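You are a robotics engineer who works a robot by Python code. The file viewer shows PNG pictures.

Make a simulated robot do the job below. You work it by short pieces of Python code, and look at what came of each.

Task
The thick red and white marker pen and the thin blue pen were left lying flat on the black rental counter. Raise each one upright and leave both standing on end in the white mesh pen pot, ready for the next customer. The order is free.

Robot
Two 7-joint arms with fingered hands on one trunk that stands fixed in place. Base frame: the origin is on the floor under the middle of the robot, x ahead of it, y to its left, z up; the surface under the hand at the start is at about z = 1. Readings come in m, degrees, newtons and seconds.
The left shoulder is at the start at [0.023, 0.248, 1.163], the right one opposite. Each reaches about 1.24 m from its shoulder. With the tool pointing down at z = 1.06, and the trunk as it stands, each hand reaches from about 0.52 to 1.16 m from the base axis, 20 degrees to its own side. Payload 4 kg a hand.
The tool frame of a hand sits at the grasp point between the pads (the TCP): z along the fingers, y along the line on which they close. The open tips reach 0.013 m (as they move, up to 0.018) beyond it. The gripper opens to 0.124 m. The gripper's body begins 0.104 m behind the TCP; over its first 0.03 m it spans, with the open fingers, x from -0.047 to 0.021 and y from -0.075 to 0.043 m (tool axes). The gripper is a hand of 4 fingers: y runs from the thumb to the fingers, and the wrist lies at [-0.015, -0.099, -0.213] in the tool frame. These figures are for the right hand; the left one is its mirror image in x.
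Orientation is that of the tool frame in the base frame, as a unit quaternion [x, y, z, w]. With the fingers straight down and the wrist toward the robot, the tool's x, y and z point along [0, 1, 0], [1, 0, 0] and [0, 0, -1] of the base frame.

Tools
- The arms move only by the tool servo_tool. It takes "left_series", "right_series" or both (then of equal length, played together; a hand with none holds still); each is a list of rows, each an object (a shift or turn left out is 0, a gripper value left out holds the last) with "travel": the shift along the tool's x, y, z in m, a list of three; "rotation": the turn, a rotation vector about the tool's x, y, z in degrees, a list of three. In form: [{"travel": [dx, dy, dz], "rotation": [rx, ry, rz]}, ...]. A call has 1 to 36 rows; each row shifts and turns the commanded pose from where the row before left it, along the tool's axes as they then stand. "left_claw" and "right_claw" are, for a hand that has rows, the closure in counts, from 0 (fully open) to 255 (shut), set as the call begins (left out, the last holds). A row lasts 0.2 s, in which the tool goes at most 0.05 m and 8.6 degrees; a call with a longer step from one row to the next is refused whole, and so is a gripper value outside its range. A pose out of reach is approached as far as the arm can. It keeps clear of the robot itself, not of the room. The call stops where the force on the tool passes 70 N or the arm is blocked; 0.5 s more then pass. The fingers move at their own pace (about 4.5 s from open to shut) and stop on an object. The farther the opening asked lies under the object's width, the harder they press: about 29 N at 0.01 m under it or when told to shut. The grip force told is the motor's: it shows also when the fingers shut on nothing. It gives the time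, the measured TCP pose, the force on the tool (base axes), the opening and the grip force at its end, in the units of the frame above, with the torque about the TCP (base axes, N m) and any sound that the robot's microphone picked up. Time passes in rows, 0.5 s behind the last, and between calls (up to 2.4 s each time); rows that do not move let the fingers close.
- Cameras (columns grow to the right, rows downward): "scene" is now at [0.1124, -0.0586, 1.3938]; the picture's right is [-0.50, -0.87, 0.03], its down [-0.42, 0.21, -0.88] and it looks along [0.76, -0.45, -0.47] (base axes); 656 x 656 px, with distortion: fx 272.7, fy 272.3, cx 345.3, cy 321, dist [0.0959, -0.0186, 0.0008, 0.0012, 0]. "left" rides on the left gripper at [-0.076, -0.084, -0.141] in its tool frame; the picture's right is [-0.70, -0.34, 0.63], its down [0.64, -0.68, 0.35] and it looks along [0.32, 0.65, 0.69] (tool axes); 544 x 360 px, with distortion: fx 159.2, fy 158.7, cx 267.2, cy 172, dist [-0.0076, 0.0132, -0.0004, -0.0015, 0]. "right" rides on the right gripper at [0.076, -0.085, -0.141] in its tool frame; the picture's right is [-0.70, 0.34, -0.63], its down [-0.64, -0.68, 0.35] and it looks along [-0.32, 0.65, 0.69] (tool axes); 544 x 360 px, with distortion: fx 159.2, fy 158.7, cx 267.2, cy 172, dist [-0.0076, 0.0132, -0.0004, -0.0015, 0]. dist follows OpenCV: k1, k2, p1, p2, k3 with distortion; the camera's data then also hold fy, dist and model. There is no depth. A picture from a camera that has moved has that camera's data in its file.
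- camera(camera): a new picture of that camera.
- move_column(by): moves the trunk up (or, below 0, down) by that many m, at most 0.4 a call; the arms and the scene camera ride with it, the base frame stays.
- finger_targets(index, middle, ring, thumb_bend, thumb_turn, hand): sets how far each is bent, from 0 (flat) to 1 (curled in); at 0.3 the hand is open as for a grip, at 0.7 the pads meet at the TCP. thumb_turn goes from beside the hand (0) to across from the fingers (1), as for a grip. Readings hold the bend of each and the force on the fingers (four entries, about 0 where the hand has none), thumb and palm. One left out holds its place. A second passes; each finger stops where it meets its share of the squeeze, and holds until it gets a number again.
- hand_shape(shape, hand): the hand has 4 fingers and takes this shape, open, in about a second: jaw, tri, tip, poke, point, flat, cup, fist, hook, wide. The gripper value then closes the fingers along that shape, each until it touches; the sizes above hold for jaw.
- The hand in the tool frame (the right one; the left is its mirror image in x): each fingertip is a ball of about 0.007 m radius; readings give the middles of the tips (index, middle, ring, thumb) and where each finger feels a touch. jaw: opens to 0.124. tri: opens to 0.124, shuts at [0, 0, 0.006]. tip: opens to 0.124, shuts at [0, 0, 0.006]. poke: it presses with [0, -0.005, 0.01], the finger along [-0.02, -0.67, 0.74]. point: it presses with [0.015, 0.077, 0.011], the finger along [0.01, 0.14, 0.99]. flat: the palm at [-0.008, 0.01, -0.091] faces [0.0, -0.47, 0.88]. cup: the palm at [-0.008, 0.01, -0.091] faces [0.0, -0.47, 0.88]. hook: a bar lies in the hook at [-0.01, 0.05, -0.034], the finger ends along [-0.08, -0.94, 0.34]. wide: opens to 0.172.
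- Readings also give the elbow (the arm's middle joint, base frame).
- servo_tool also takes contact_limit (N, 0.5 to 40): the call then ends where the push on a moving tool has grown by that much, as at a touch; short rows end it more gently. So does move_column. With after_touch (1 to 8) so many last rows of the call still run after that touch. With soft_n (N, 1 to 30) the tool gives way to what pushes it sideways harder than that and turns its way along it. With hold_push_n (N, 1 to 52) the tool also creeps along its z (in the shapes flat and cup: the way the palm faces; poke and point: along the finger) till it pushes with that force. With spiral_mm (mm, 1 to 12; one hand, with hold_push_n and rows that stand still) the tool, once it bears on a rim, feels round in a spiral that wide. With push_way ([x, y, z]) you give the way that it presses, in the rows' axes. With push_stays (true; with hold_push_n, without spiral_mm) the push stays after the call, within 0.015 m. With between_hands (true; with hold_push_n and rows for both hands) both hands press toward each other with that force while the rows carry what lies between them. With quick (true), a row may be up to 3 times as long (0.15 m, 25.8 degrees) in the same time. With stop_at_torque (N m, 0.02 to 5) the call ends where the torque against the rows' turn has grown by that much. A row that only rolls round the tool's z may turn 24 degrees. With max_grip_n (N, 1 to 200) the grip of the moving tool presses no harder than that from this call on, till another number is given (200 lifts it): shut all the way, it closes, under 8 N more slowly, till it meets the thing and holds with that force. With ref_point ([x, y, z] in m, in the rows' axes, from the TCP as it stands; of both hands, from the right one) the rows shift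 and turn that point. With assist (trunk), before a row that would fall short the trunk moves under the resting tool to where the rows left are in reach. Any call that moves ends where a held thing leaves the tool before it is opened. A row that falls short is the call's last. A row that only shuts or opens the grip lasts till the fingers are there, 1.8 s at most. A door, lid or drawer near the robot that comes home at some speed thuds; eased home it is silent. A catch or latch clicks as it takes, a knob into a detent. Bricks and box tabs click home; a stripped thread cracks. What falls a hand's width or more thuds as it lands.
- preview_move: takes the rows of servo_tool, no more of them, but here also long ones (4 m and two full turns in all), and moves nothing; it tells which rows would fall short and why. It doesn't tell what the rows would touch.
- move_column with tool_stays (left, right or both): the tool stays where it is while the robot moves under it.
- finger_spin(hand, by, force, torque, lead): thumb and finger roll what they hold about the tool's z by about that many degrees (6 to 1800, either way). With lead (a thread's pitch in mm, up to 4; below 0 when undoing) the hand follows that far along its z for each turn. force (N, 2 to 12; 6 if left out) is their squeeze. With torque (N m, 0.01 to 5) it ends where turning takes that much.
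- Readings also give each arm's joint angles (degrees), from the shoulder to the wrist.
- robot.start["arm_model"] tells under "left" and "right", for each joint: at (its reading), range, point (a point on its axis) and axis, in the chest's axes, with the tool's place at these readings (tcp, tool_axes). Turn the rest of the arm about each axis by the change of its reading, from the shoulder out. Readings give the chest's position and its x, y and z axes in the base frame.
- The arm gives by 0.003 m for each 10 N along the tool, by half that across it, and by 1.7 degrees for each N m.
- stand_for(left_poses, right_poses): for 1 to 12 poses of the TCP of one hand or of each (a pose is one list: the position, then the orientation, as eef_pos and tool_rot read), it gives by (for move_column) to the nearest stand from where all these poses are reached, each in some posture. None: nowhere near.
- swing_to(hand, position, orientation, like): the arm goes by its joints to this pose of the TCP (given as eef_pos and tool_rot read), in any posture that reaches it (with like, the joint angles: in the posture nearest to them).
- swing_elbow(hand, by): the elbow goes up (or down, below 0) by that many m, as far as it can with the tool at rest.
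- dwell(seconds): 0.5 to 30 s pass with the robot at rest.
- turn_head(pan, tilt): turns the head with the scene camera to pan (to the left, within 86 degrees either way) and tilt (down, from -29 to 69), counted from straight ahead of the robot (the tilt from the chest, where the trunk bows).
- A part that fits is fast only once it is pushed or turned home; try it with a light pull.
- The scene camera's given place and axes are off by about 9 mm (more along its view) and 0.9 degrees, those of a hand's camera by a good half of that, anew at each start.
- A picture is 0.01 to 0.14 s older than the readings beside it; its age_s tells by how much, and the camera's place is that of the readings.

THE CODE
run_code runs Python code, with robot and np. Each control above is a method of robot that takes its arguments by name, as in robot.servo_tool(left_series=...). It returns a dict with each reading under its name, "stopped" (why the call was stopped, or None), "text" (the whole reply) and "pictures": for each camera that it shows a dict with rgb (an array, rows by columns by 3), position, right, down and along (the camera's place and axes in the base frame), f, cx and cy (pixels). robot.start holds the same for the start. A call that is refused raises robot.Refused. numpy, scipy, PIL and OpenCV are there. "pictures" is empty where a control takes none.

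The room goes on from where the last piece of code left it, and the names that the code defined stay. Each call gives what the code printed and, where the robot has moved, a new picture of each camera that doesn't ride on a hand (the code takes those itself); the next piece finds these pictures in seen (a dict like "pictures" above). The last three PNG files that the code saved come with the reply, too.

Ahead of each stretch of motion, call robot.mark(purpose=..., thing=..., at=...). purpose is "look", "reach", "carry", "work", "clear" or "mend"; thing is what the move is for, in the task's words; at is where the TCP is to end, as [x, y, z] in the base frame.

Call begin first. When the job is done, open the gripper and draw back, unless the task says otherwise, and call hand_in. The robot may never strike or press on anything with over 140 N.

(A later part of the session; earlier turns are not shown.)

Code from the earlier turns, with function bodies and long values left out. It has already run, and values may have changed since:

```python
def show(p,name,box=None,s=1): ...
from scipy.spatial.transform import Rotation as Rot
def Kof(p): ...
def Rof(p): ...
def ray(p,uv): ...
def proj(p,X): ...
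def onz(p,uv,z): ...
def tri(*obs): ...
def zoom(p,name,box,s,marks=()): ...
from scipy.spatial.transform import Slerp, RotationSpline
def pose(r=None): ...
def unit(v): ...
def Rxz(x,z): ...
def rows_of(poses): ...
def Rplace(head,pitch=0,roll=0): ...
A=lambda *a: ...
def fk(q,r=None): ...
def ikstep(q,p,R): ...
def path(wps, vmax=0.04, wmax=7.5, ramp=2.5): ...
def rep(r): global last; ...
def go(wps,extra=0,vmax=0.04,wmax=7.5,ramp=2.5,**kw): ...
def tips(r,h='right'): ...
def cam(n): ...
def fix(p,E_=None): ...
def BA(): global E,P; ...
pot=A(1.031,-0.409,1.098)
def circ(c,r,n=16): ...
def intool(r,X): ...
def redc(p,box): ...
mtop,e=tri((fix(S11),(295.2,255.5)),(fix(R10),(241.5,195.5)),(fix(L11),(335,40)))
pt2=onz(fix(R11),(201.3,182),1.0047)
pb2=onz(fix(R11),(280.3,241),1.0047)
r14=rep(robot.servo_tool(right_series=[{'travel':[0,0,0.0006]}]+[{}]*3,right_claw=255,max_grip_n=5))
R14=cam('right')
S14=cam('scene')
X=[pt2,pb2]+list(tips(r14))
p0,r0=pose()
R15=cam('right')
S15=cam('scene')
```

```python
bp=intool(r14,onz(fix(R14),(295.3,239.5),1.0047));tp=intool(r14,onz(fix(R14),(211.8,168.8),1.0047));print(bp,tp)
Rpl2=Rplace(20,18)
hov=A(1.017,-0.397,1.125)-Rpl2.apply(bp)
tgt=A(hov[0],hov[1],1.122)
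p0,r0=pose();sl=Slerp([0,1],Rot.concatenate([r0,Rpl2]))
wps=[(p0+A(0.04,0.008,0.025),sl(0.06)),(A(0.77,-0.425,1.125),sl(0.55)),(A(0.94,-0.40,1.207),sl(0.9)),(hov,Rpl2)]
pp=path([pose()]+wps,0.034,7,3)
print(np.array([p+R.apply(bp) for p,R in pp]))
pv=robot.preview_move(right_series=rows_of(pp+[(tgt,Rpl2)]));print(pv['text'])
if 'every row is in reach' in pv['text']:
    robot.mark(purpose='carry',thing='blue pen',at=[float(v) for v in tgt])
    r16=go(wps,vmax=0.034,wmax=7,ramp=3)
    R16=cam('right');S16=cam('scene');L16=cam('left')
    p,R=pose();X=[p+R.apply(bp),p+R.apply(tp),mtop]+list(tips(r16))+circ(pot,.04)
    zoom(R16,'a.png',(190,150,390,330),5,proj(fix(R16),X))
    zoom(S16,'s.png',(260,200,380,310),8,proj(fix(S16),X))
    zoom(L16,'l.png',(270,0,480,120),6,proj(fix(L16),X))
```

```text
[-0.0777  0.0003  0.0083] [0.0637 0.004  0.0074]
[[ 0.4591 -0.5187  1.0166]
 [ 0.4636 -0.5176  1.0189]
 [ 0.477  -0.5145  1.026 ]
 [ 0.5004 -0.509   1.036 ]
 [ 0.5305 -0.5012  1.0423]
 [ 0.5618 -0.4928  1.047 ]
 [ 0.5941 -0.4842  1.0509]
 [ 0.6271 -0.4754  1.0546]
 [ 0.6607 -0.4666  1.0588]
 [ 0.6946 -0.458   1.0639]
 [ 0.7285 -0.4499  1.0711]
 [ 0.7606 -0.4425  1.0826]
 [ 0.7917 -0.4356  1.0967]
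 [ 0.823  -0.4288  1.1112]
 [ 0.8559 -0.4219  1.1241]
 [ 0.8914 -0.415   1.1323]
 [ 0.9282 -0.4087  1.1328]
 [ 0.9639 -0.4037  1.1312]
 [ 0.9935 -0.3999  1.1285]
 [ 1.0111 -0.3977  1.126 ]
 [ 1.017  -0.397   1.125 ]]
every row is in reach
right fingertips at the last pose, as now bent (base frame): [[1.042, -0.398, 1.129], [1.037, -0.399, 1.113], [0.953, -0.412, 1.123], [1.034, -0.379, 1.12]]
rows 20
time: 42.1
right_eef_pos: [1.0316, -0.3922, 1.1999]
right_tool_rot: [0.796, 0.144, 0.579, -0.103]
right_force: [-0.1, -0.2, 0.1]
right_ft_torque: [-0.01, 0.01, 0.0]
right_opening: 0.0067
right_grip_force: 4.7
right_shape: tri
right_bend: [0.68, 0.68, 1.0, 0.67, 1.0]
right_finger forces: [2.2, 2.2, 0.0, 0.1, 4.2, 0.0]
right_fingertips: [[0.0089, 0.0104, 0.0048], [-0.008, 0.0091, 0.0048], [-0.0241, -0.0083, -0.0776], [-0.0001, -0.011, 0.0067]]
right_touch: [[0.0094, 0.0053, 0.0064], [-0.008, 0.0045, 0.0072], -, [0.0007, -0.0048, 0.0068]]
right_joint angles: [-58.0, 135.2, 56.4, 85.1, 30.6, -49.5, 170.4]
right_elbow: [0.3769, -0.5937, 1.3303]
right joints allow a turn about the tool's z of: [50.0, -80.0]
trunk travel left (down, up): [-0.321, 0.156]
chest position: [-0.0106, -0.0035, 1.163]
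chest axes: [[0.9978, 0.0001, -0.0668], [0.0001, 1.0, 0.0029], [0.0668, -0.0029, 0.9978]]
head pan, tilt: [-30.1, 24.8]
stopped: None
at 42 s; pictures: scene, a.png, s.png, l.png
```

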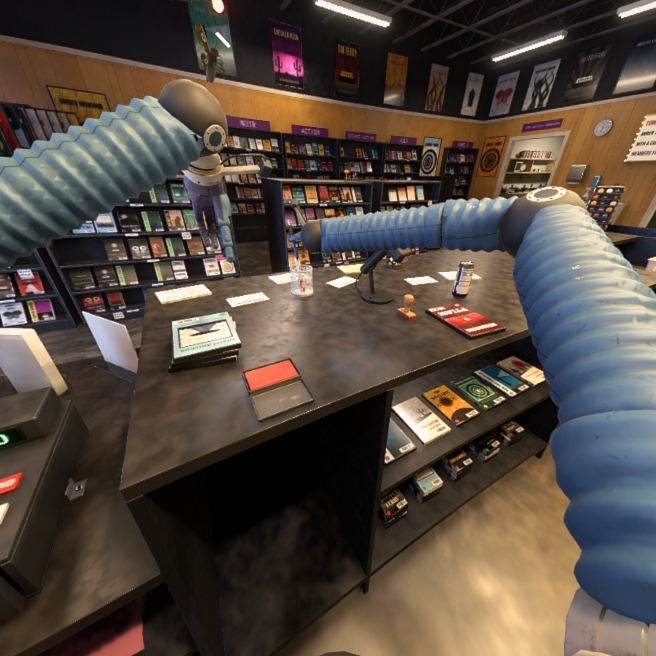

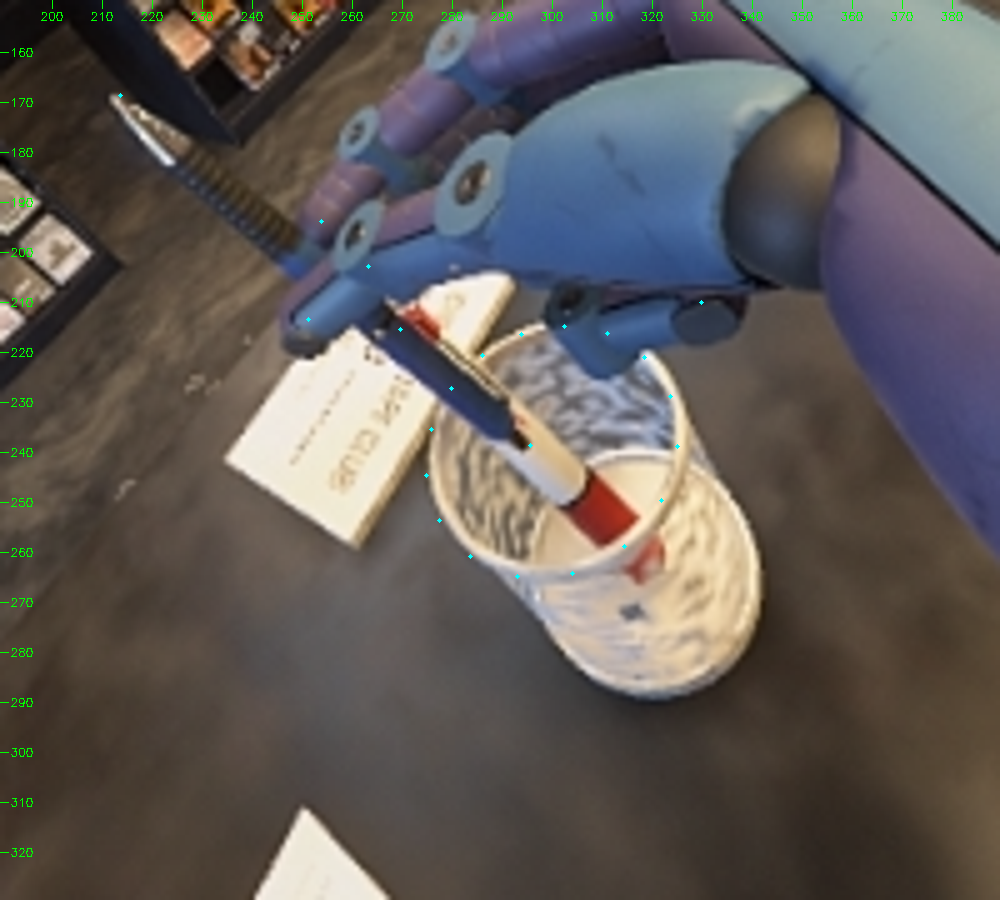

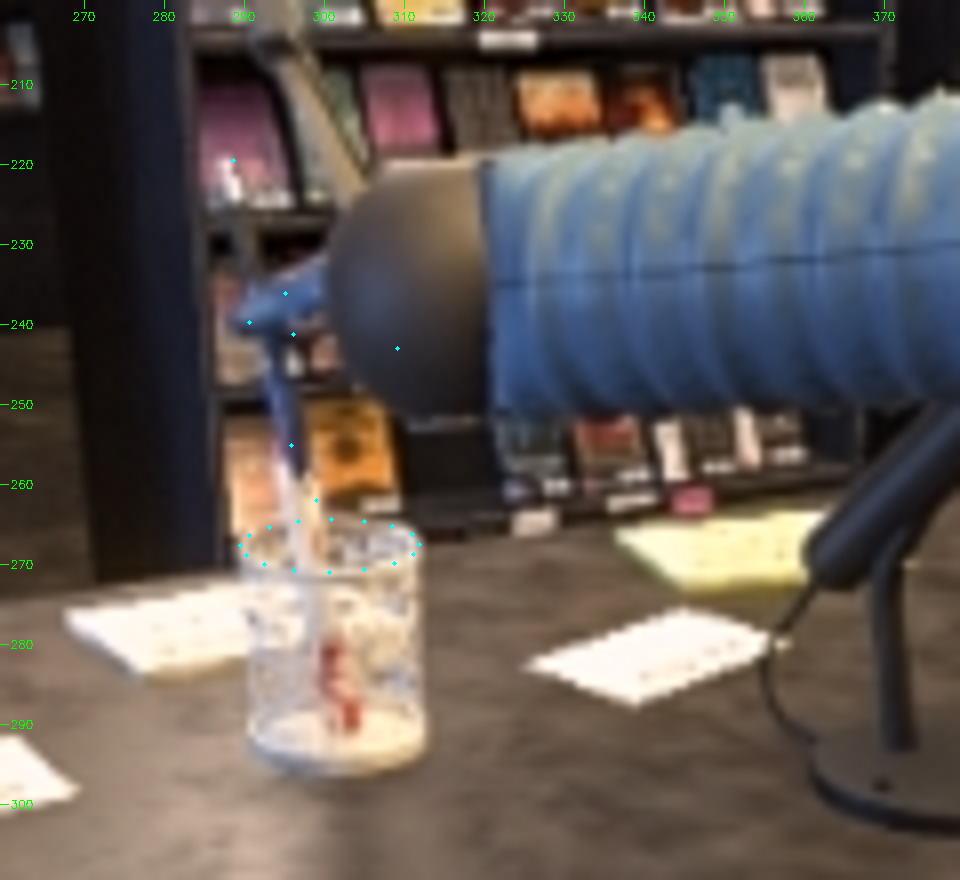

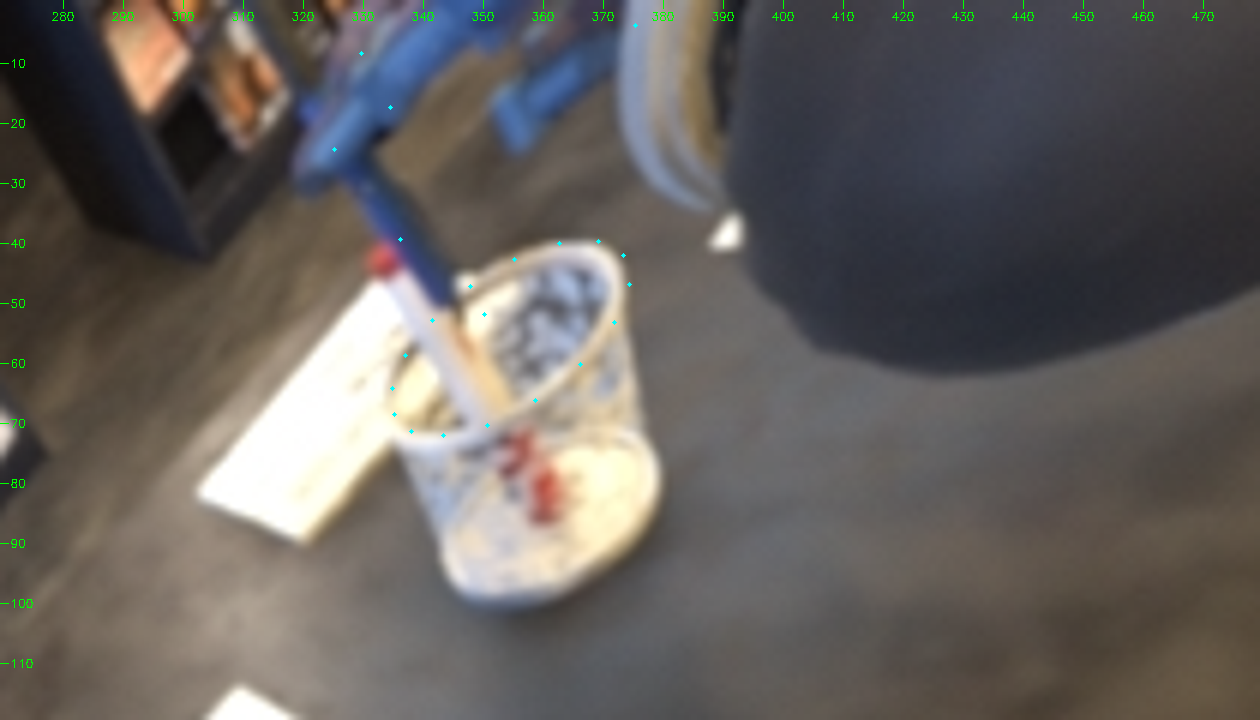

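```python
tgt=A(1.031,-0.394,1.122)
robot.mark(purpose='carry',thing='blue pen',at=[float(v) for v in tgt])
r17=go([(tgt,Rpl2)],vmax=0.016,ramp=3)
R17=cam('right');S17=cam('scene');L17=cam('left')
zoom(R17,'a.png',(190,130,390,310),5)
zoom(S17,'s.png',(260,200,380,310),8)
zoom(L17,'l.png',(290,0,420,120),8)
```

```text
rows 8
time: 44.1
right_eef_pos: [1.0298, -0.3916, 1.1259]
right_tool_rot: [0.801, 0.139, 0.574, -0.1]
right_force: [0.1, 0.0, 0.3]
right_ft_torque: [0.04, 0.02, 0.0]
right_opening: 0.0067
right_grip_force: 4.7
right_shape: tri
right_bend: [0.68, 0.68, 1.0, 0.67, 1.0]
right_finger forces: [2.1, 2.2, 0.0, 0.0, 4.3, 0.1]
right_fingertips: [[0.0089, 0.0104, 0.0048], [-0.008, 0.0091, 0.0048], [-0.0241, -0.0083, -0.0776], [-0.0001, -0.011, 0.0067]]
right_touch: [[0.009, 0.0048, 0.0063], [-0.008, 0.0036, 0.0069], -, [-0.0002, -0.0043, 0.0065]]
right_joint angles: [-66.1, 133.5, 61.4, 86.0, 24.4, -51.6, 172.3]
right_elbow: [0.3864, -0.606, 1.2805]
right joints allow a turn about the tool's z of: [0.0, 0.0]
trunk travel left (down, up): [-0.321, 0.156]
chest position: [-0.01, -0.0038, 1.1635]
chest axes: [[0.9978, 0.0002, -0.0659], [0.0, 1.0, 0.0031], [0.0659, -0.0031, 0.9978]]
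head pan, tilt: [-30.1, 24.8]
stopped: None
at 44 s; pictures: scene, a.png, s.png, l.png
```

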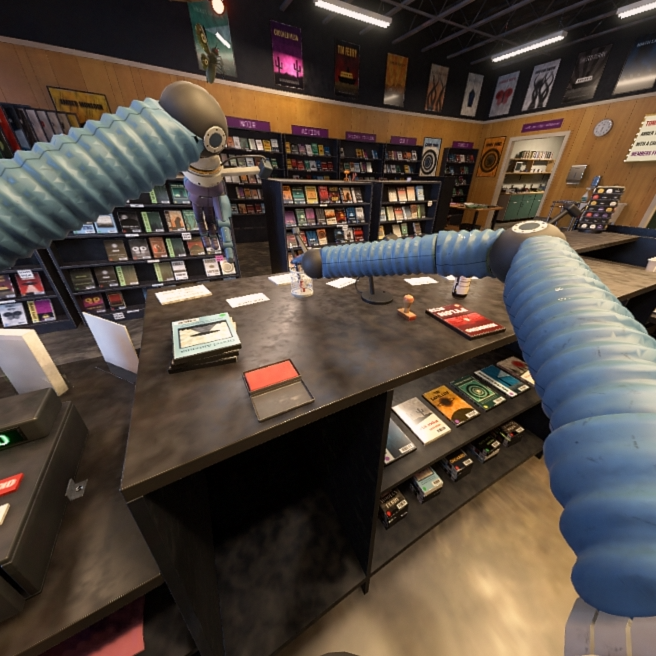

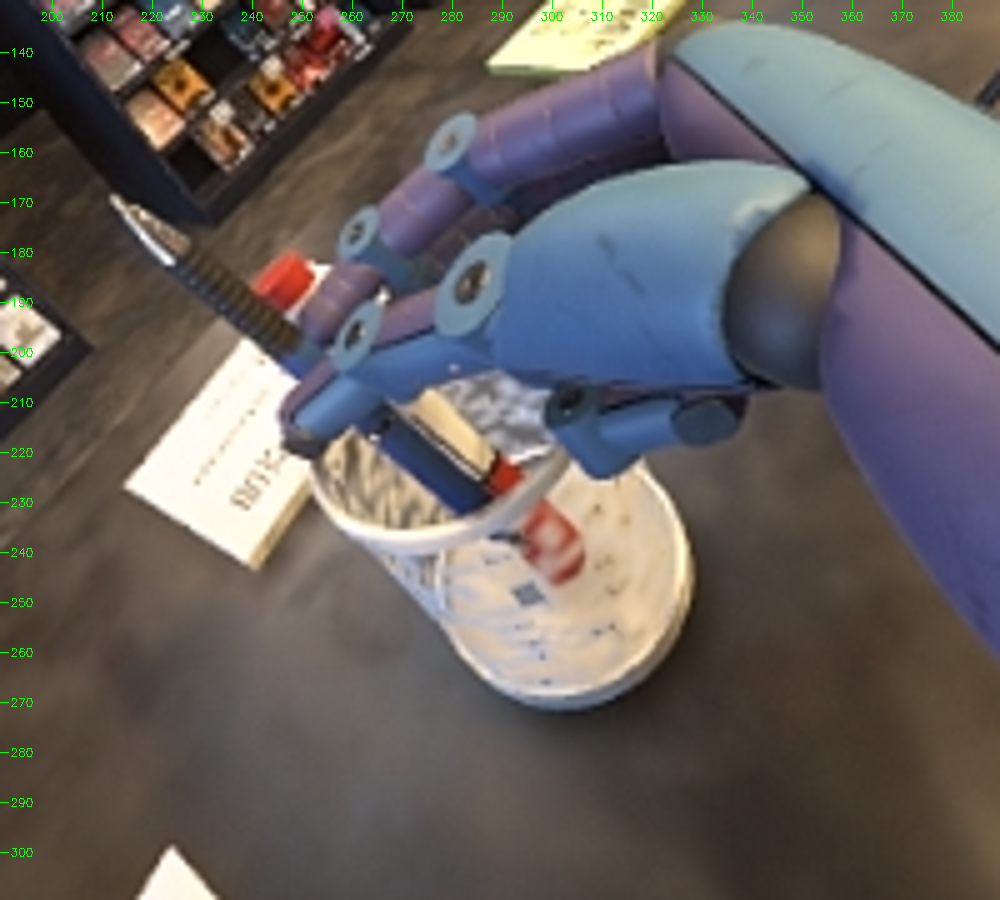

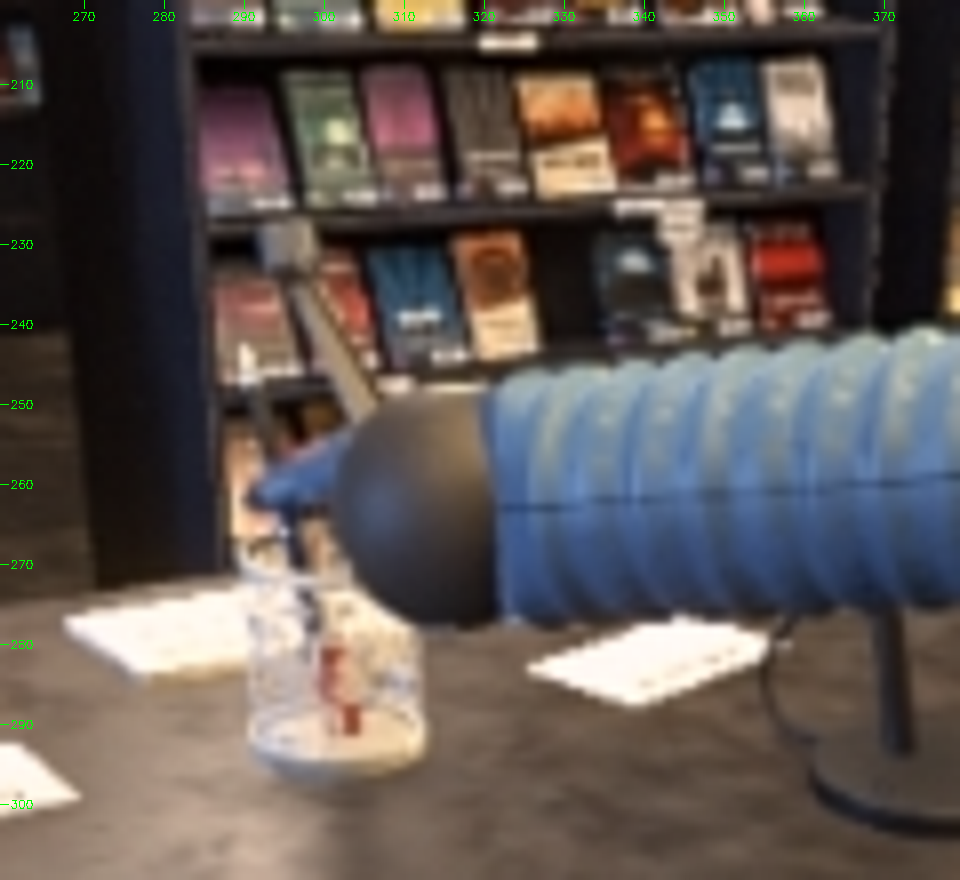

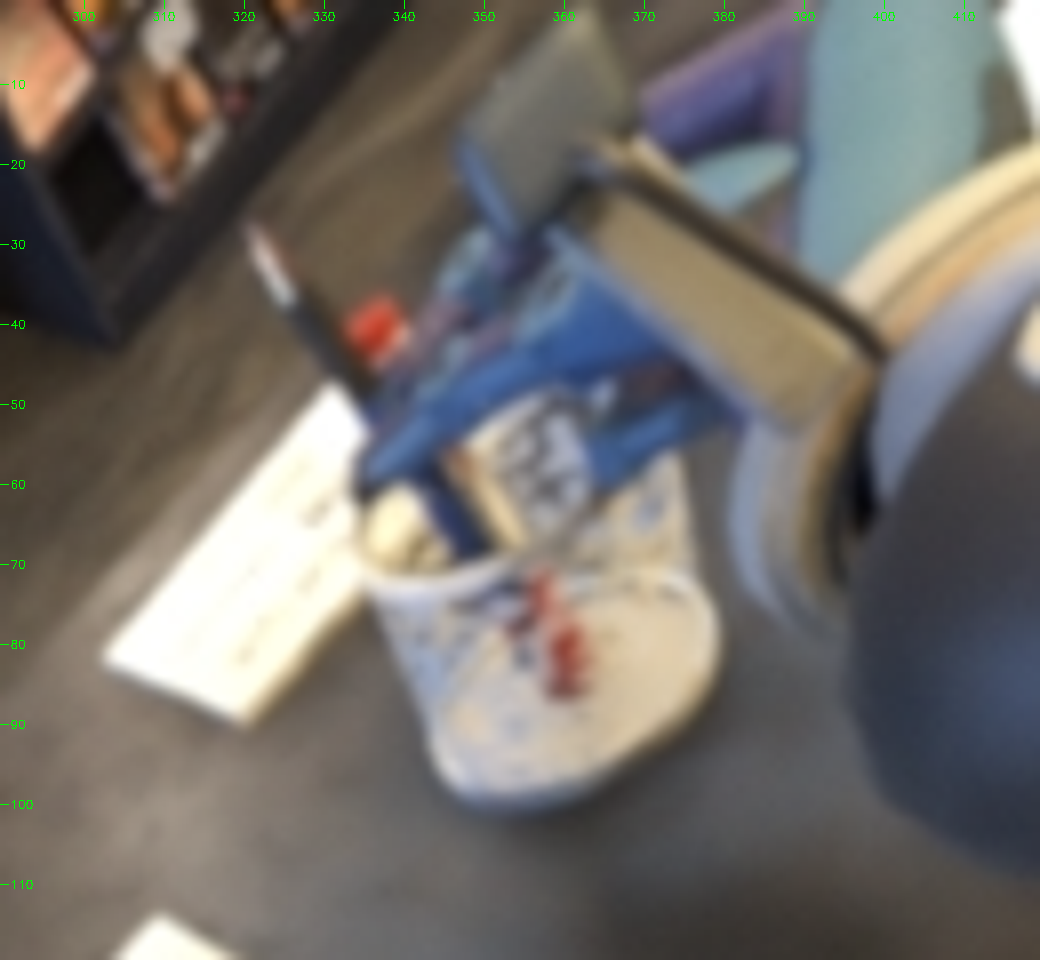

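```python
robot.mark(purpose='clear',thing='blue pen',at=[float(v) for v in pose()[0]])
r18=rep(robot.servo_tool(right_series=[{}],right_claw=185))
R18=cam('right');S18=cam('scene');L18=cam('left')
zoom(R18,'a.png',(190,130,390,310),5)
zoom(S18,'s.png',(260,200,380,310),8)
zoom(L18,'l.png',(290,0,420,120),8)
```

```text
time: 45.9
right_eef_pos: [1.0308, -0.3932, 1.1264]
right_tool_rot: [0.802, 0.139, 0.573, -0.101]
right_force: [0.0, 0.3, -0.2]
right_mean force: [0.06, -0.24, -0.29]
right_ft_torque: [-0.01, 0.0, 0.0]
right_opening: 0.0338
right_grip_force: 0.1
right_shape: tri
right_bend: [0.59, 0.59, 0.95, 0.59, 1.0]
right_finger forces: [0.0, 0.0, 0.1, 0.0, 0.0, 0.0]
right_fingertips: [[0.0086, 0.0246, 0.0045], [-0.0078, 0.0242, 0.005], [-0.0238, -0.0105, -0.0668], [-0.0004, -0.0249, 0.0075]]
right_joint angles: [-66.2, 133.5, 61.4, 86.0, 24.3, -51.7, 172.3]
right_elbow: [0.3864, -0.606, 1.2805]
right joints allow a turn about the tool's z of: [0.0, 0.0]
trunk travel left (down, up): [-0.321, 0.156]
chest position: [-0.01, -0.0038, 1.1635]
chest axes: [[0.9978, 0.0002, -0.0659], [0.0, 1.0, 0.0031], [0.0659, -0.003, 0.9978]]
head pan, tilt: [-30.1, 24.8]
stopped: None
at 46 s; pictures: scene, a.png, s.png, l.png
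```

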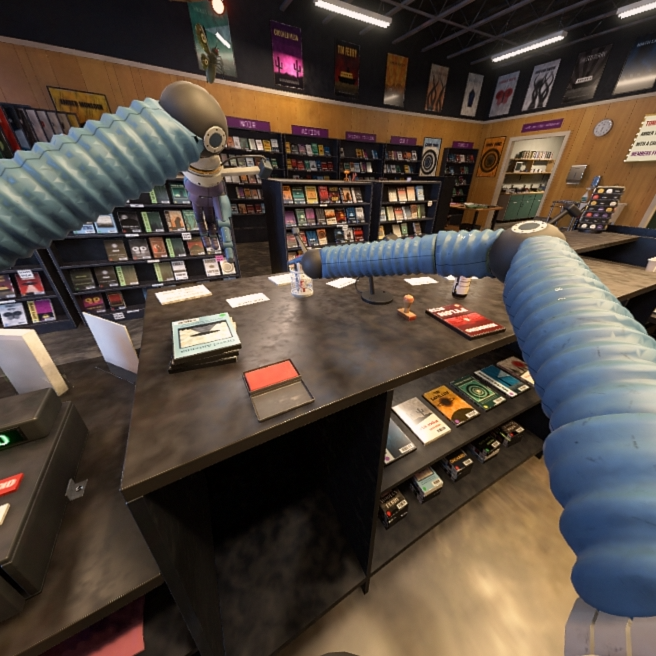

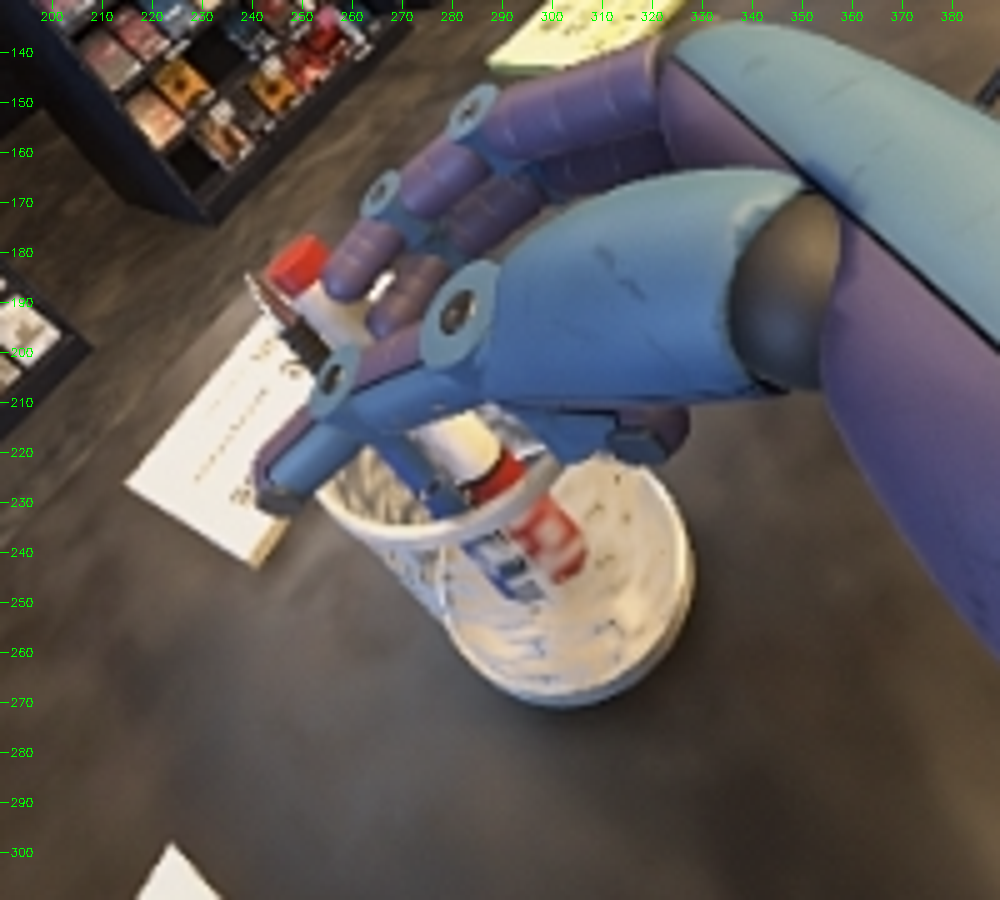

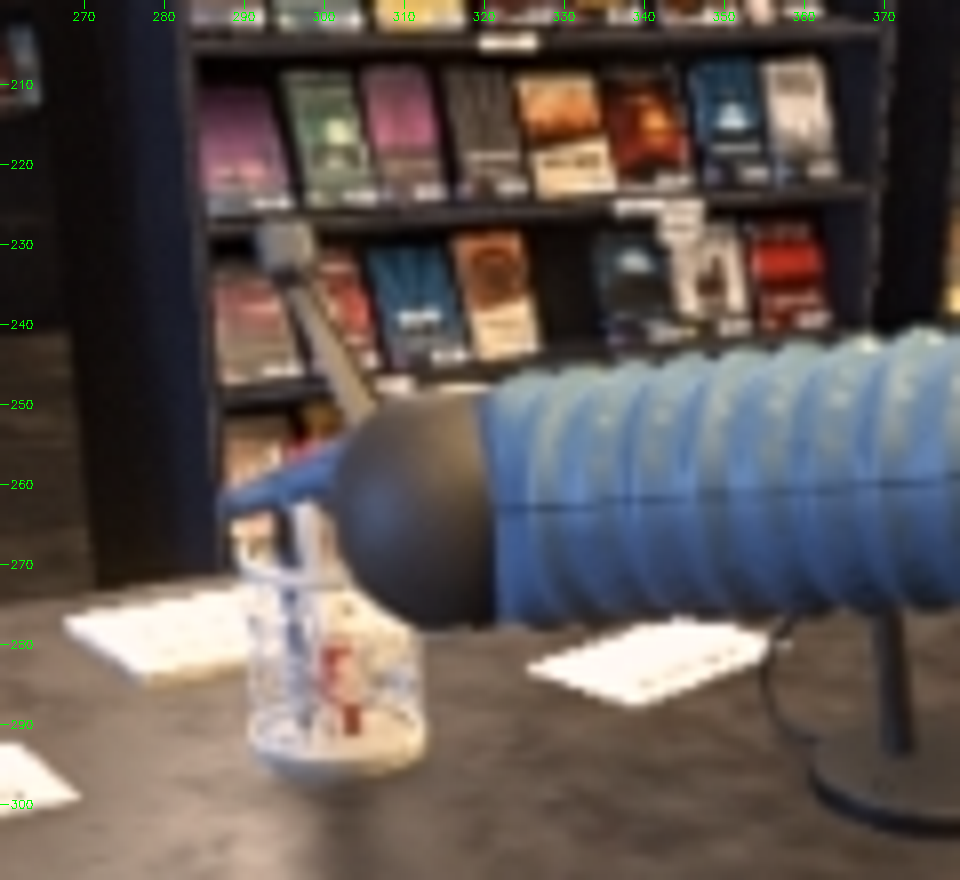

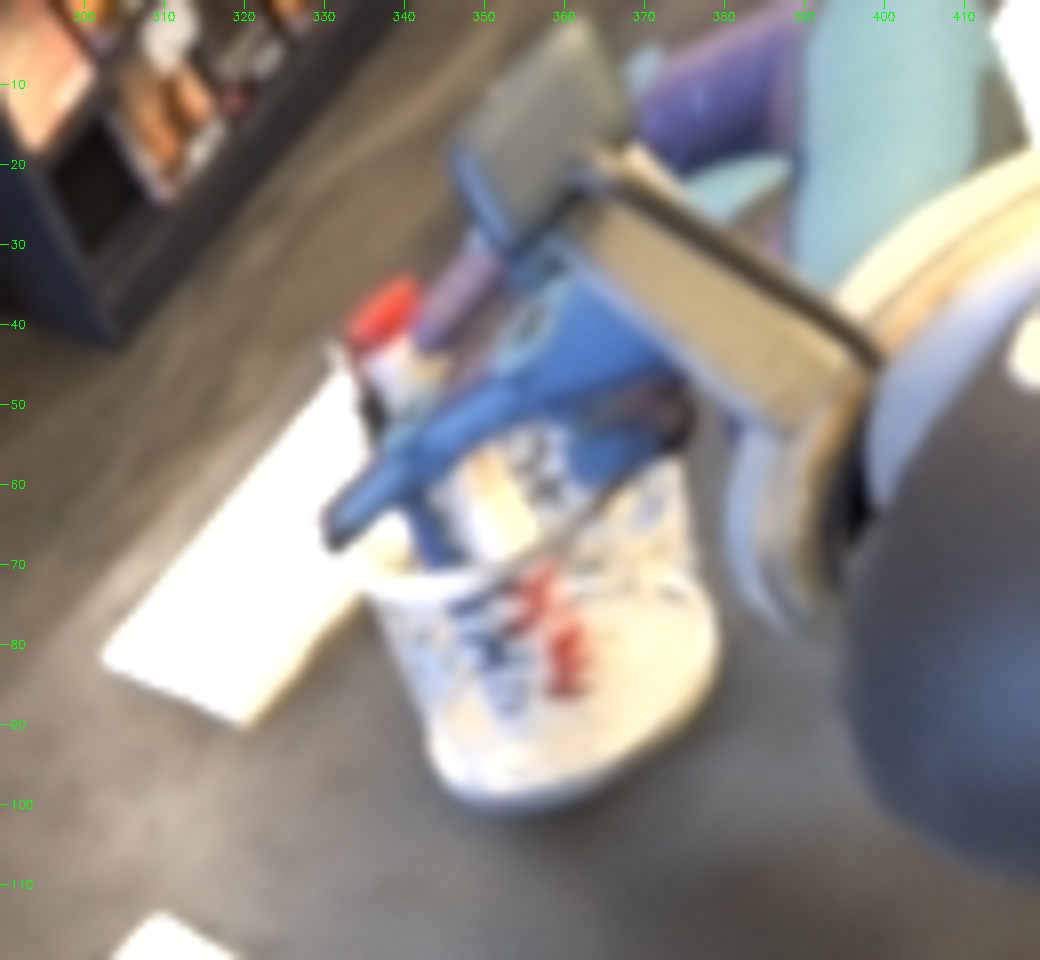

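```python
p0,r0=pose();end=A(0.82,-0.45,1.24)
robot.mark(purpose='clear',thing='white mesh pen pot',at=[float(v) for v in end])
r19=go([(p0+r0.apply([0,0,-0.045])+A(0,0,0.014),r0),(end,Rplace(20,35))],vmax=0.03,ramp=3,right_claw=0)
R19=cam('right');S19=cam('scene');L19=cam('left')
c=proj(fix(R19),[A(1.035,-.41,1.07)])[0].astype(int)
zoom(R19,'a.png',(int(c[0])-55,int(c[1])-55,int(c[0])+55,int(c[1])+55),8)
zoom(S19,'s.png',(150,210,520,430),3)
zoom(L19,'l.png',(300,20,400,110),8)
```

```text
rows 12
time: 48.5
right_eef_pos: [0.8173, -0.4489, 1.2337]
right_tool_rot: [0.869, 0.156, 0.463, -0.08]
right_force: [-0.6, -0.4, 0.6]
right_ft_torque: [0.01, 0.01, 0.01]
right_opening: 0.1202
right_grip_force: 0.1
right_shape: tri
right_bend: [0.3, 0.3, 0.95, 0.32, 0.98]
right_finger forces: [0.1, 0.0, 0.0, 0.1, 0.0, 0.0]
right_fingertips: [[0.0091, 0.0687, 0.0046], [-0.0077, 0.0686, 0.0051], [-0.0238, -0.0105, -0.0668], [0.0004, -0.0697, 0.0013]]
right_joint angles: [-44.1, 115.2, 59.2, 110.6, 48.0, -67.4, 143.5]
right_elbow: [0.2215, -0.7073, 1.3162]
right joints allow a turn about the tool's z of: [50.0, -360.0]
trunk travel left (down, up): [-0.321, 0.156]
chest position: [-0.0103, -0.0041, 1.1626]
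chest axes: [[0.9978, 0.0003, -0.0656], [-0.0001, 1.0, 0.0037], [0.0656, -0.0037, 0.9978]]
head pan, tilt: [-30.1, 24.8]
stopped: None
at 49 s; pictures: scene, a.png, s.png, l.png
```

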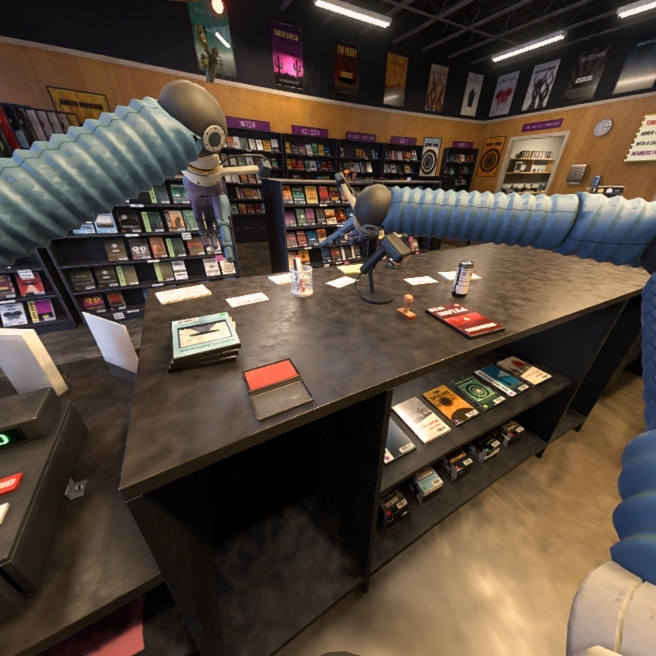

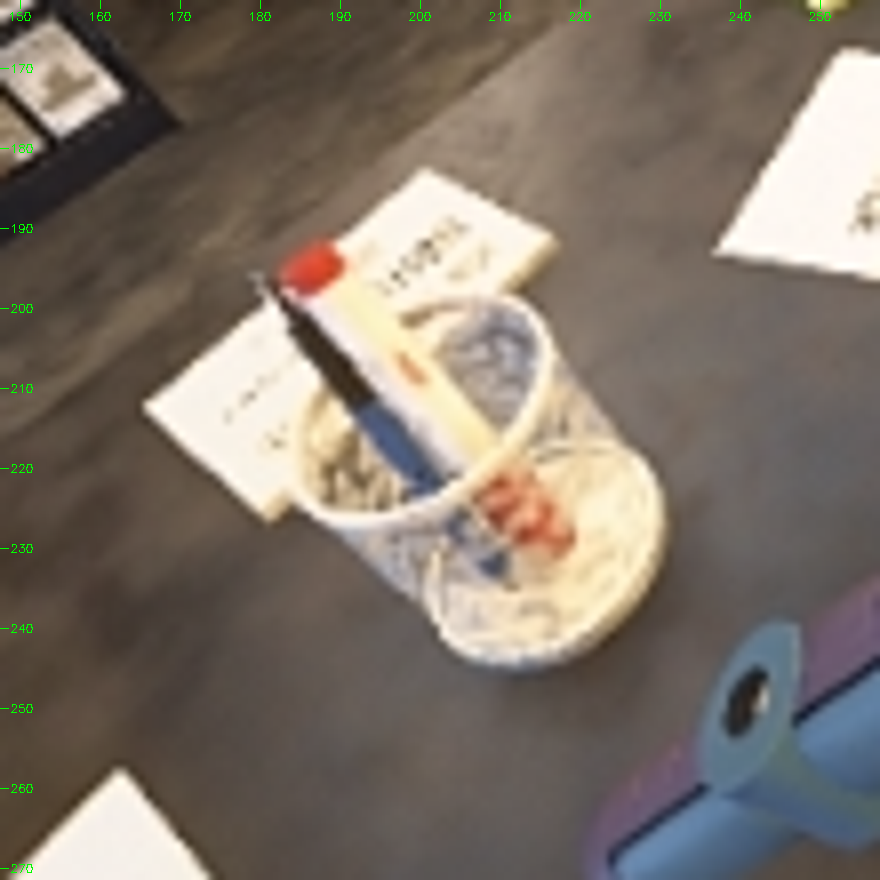

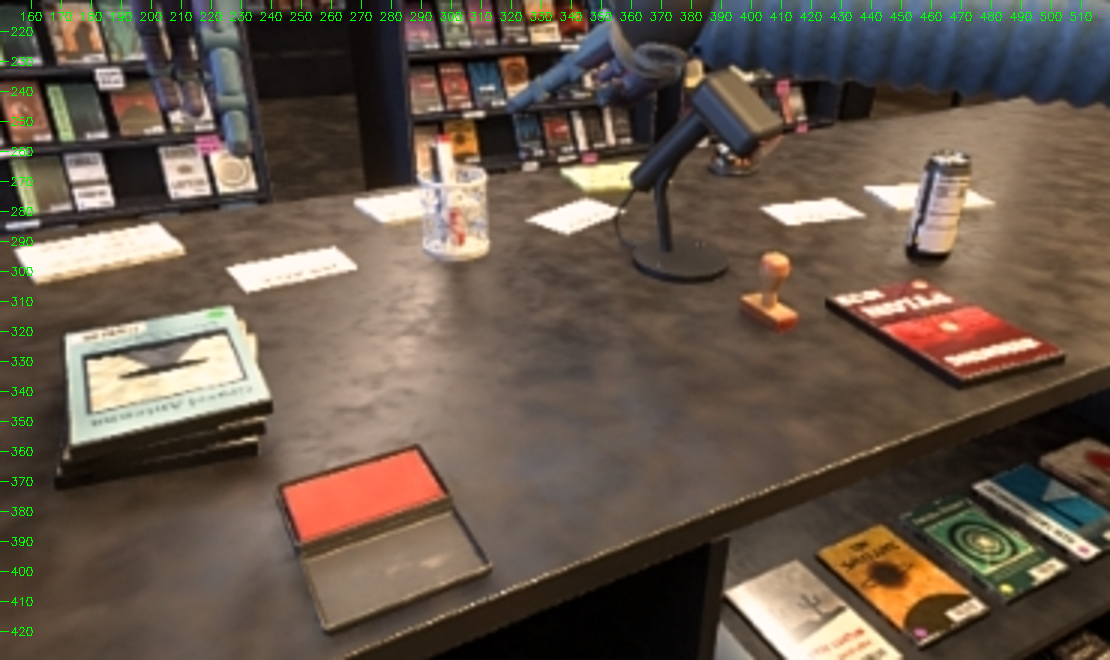

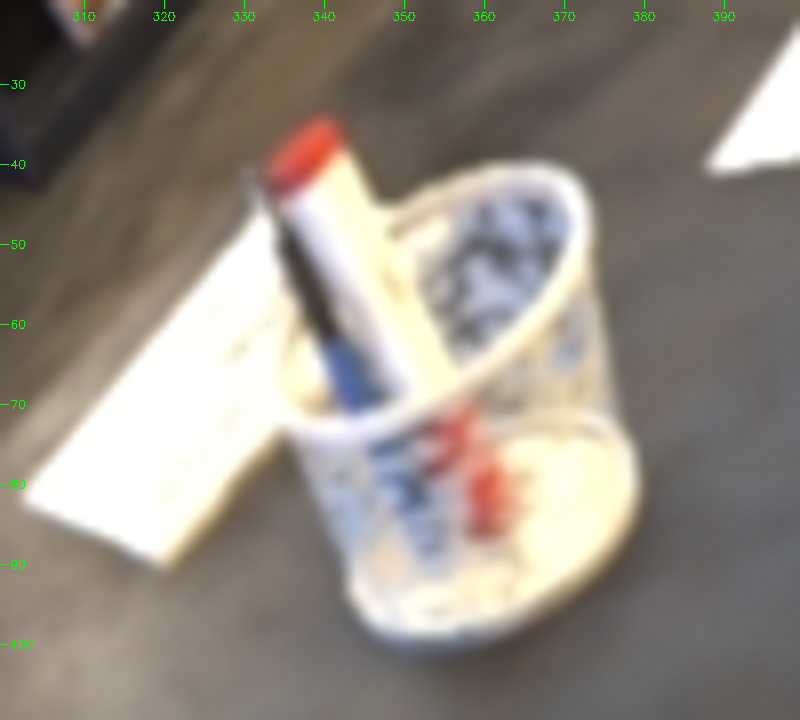

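```python
for n,t,b in [('marker',[(R19,(186,194)),(L19,(337.3,38))],[(R19,(217.5,229.8)),(L19,(360.5,85))]),('pen',[(R19,(179.3,195.5)),(L19,(330.5,41))],[(R19,(211.3,234.8)),(L19,(354.5,90))])]:
    T=tri(*[(fix(p),u) for p,u in t])[0];B=tri(*[(fix(p),u) for p,u in b])[0]
    print(n,T,B,'len',np.linalg.norm(T-B),'lean',np.degrees(np.arccos(unit(T-B)[2])))
```

```text
marker [ 1.0847 -0.4181  1.1244] [ 1.0427 -0.4153  0.9935] len 0.13747961519439061 lean 17.825291665829507
pen [ 1.0905 -0.405   1.129 ] [ 1.0403 -0.3952  0.9988] len 0.13981342507589914 lean 21.436237272663558
at 49 s; pictures: none, as the robot has not moved
```

Request:
hand_in()

```text
Handed in.
```

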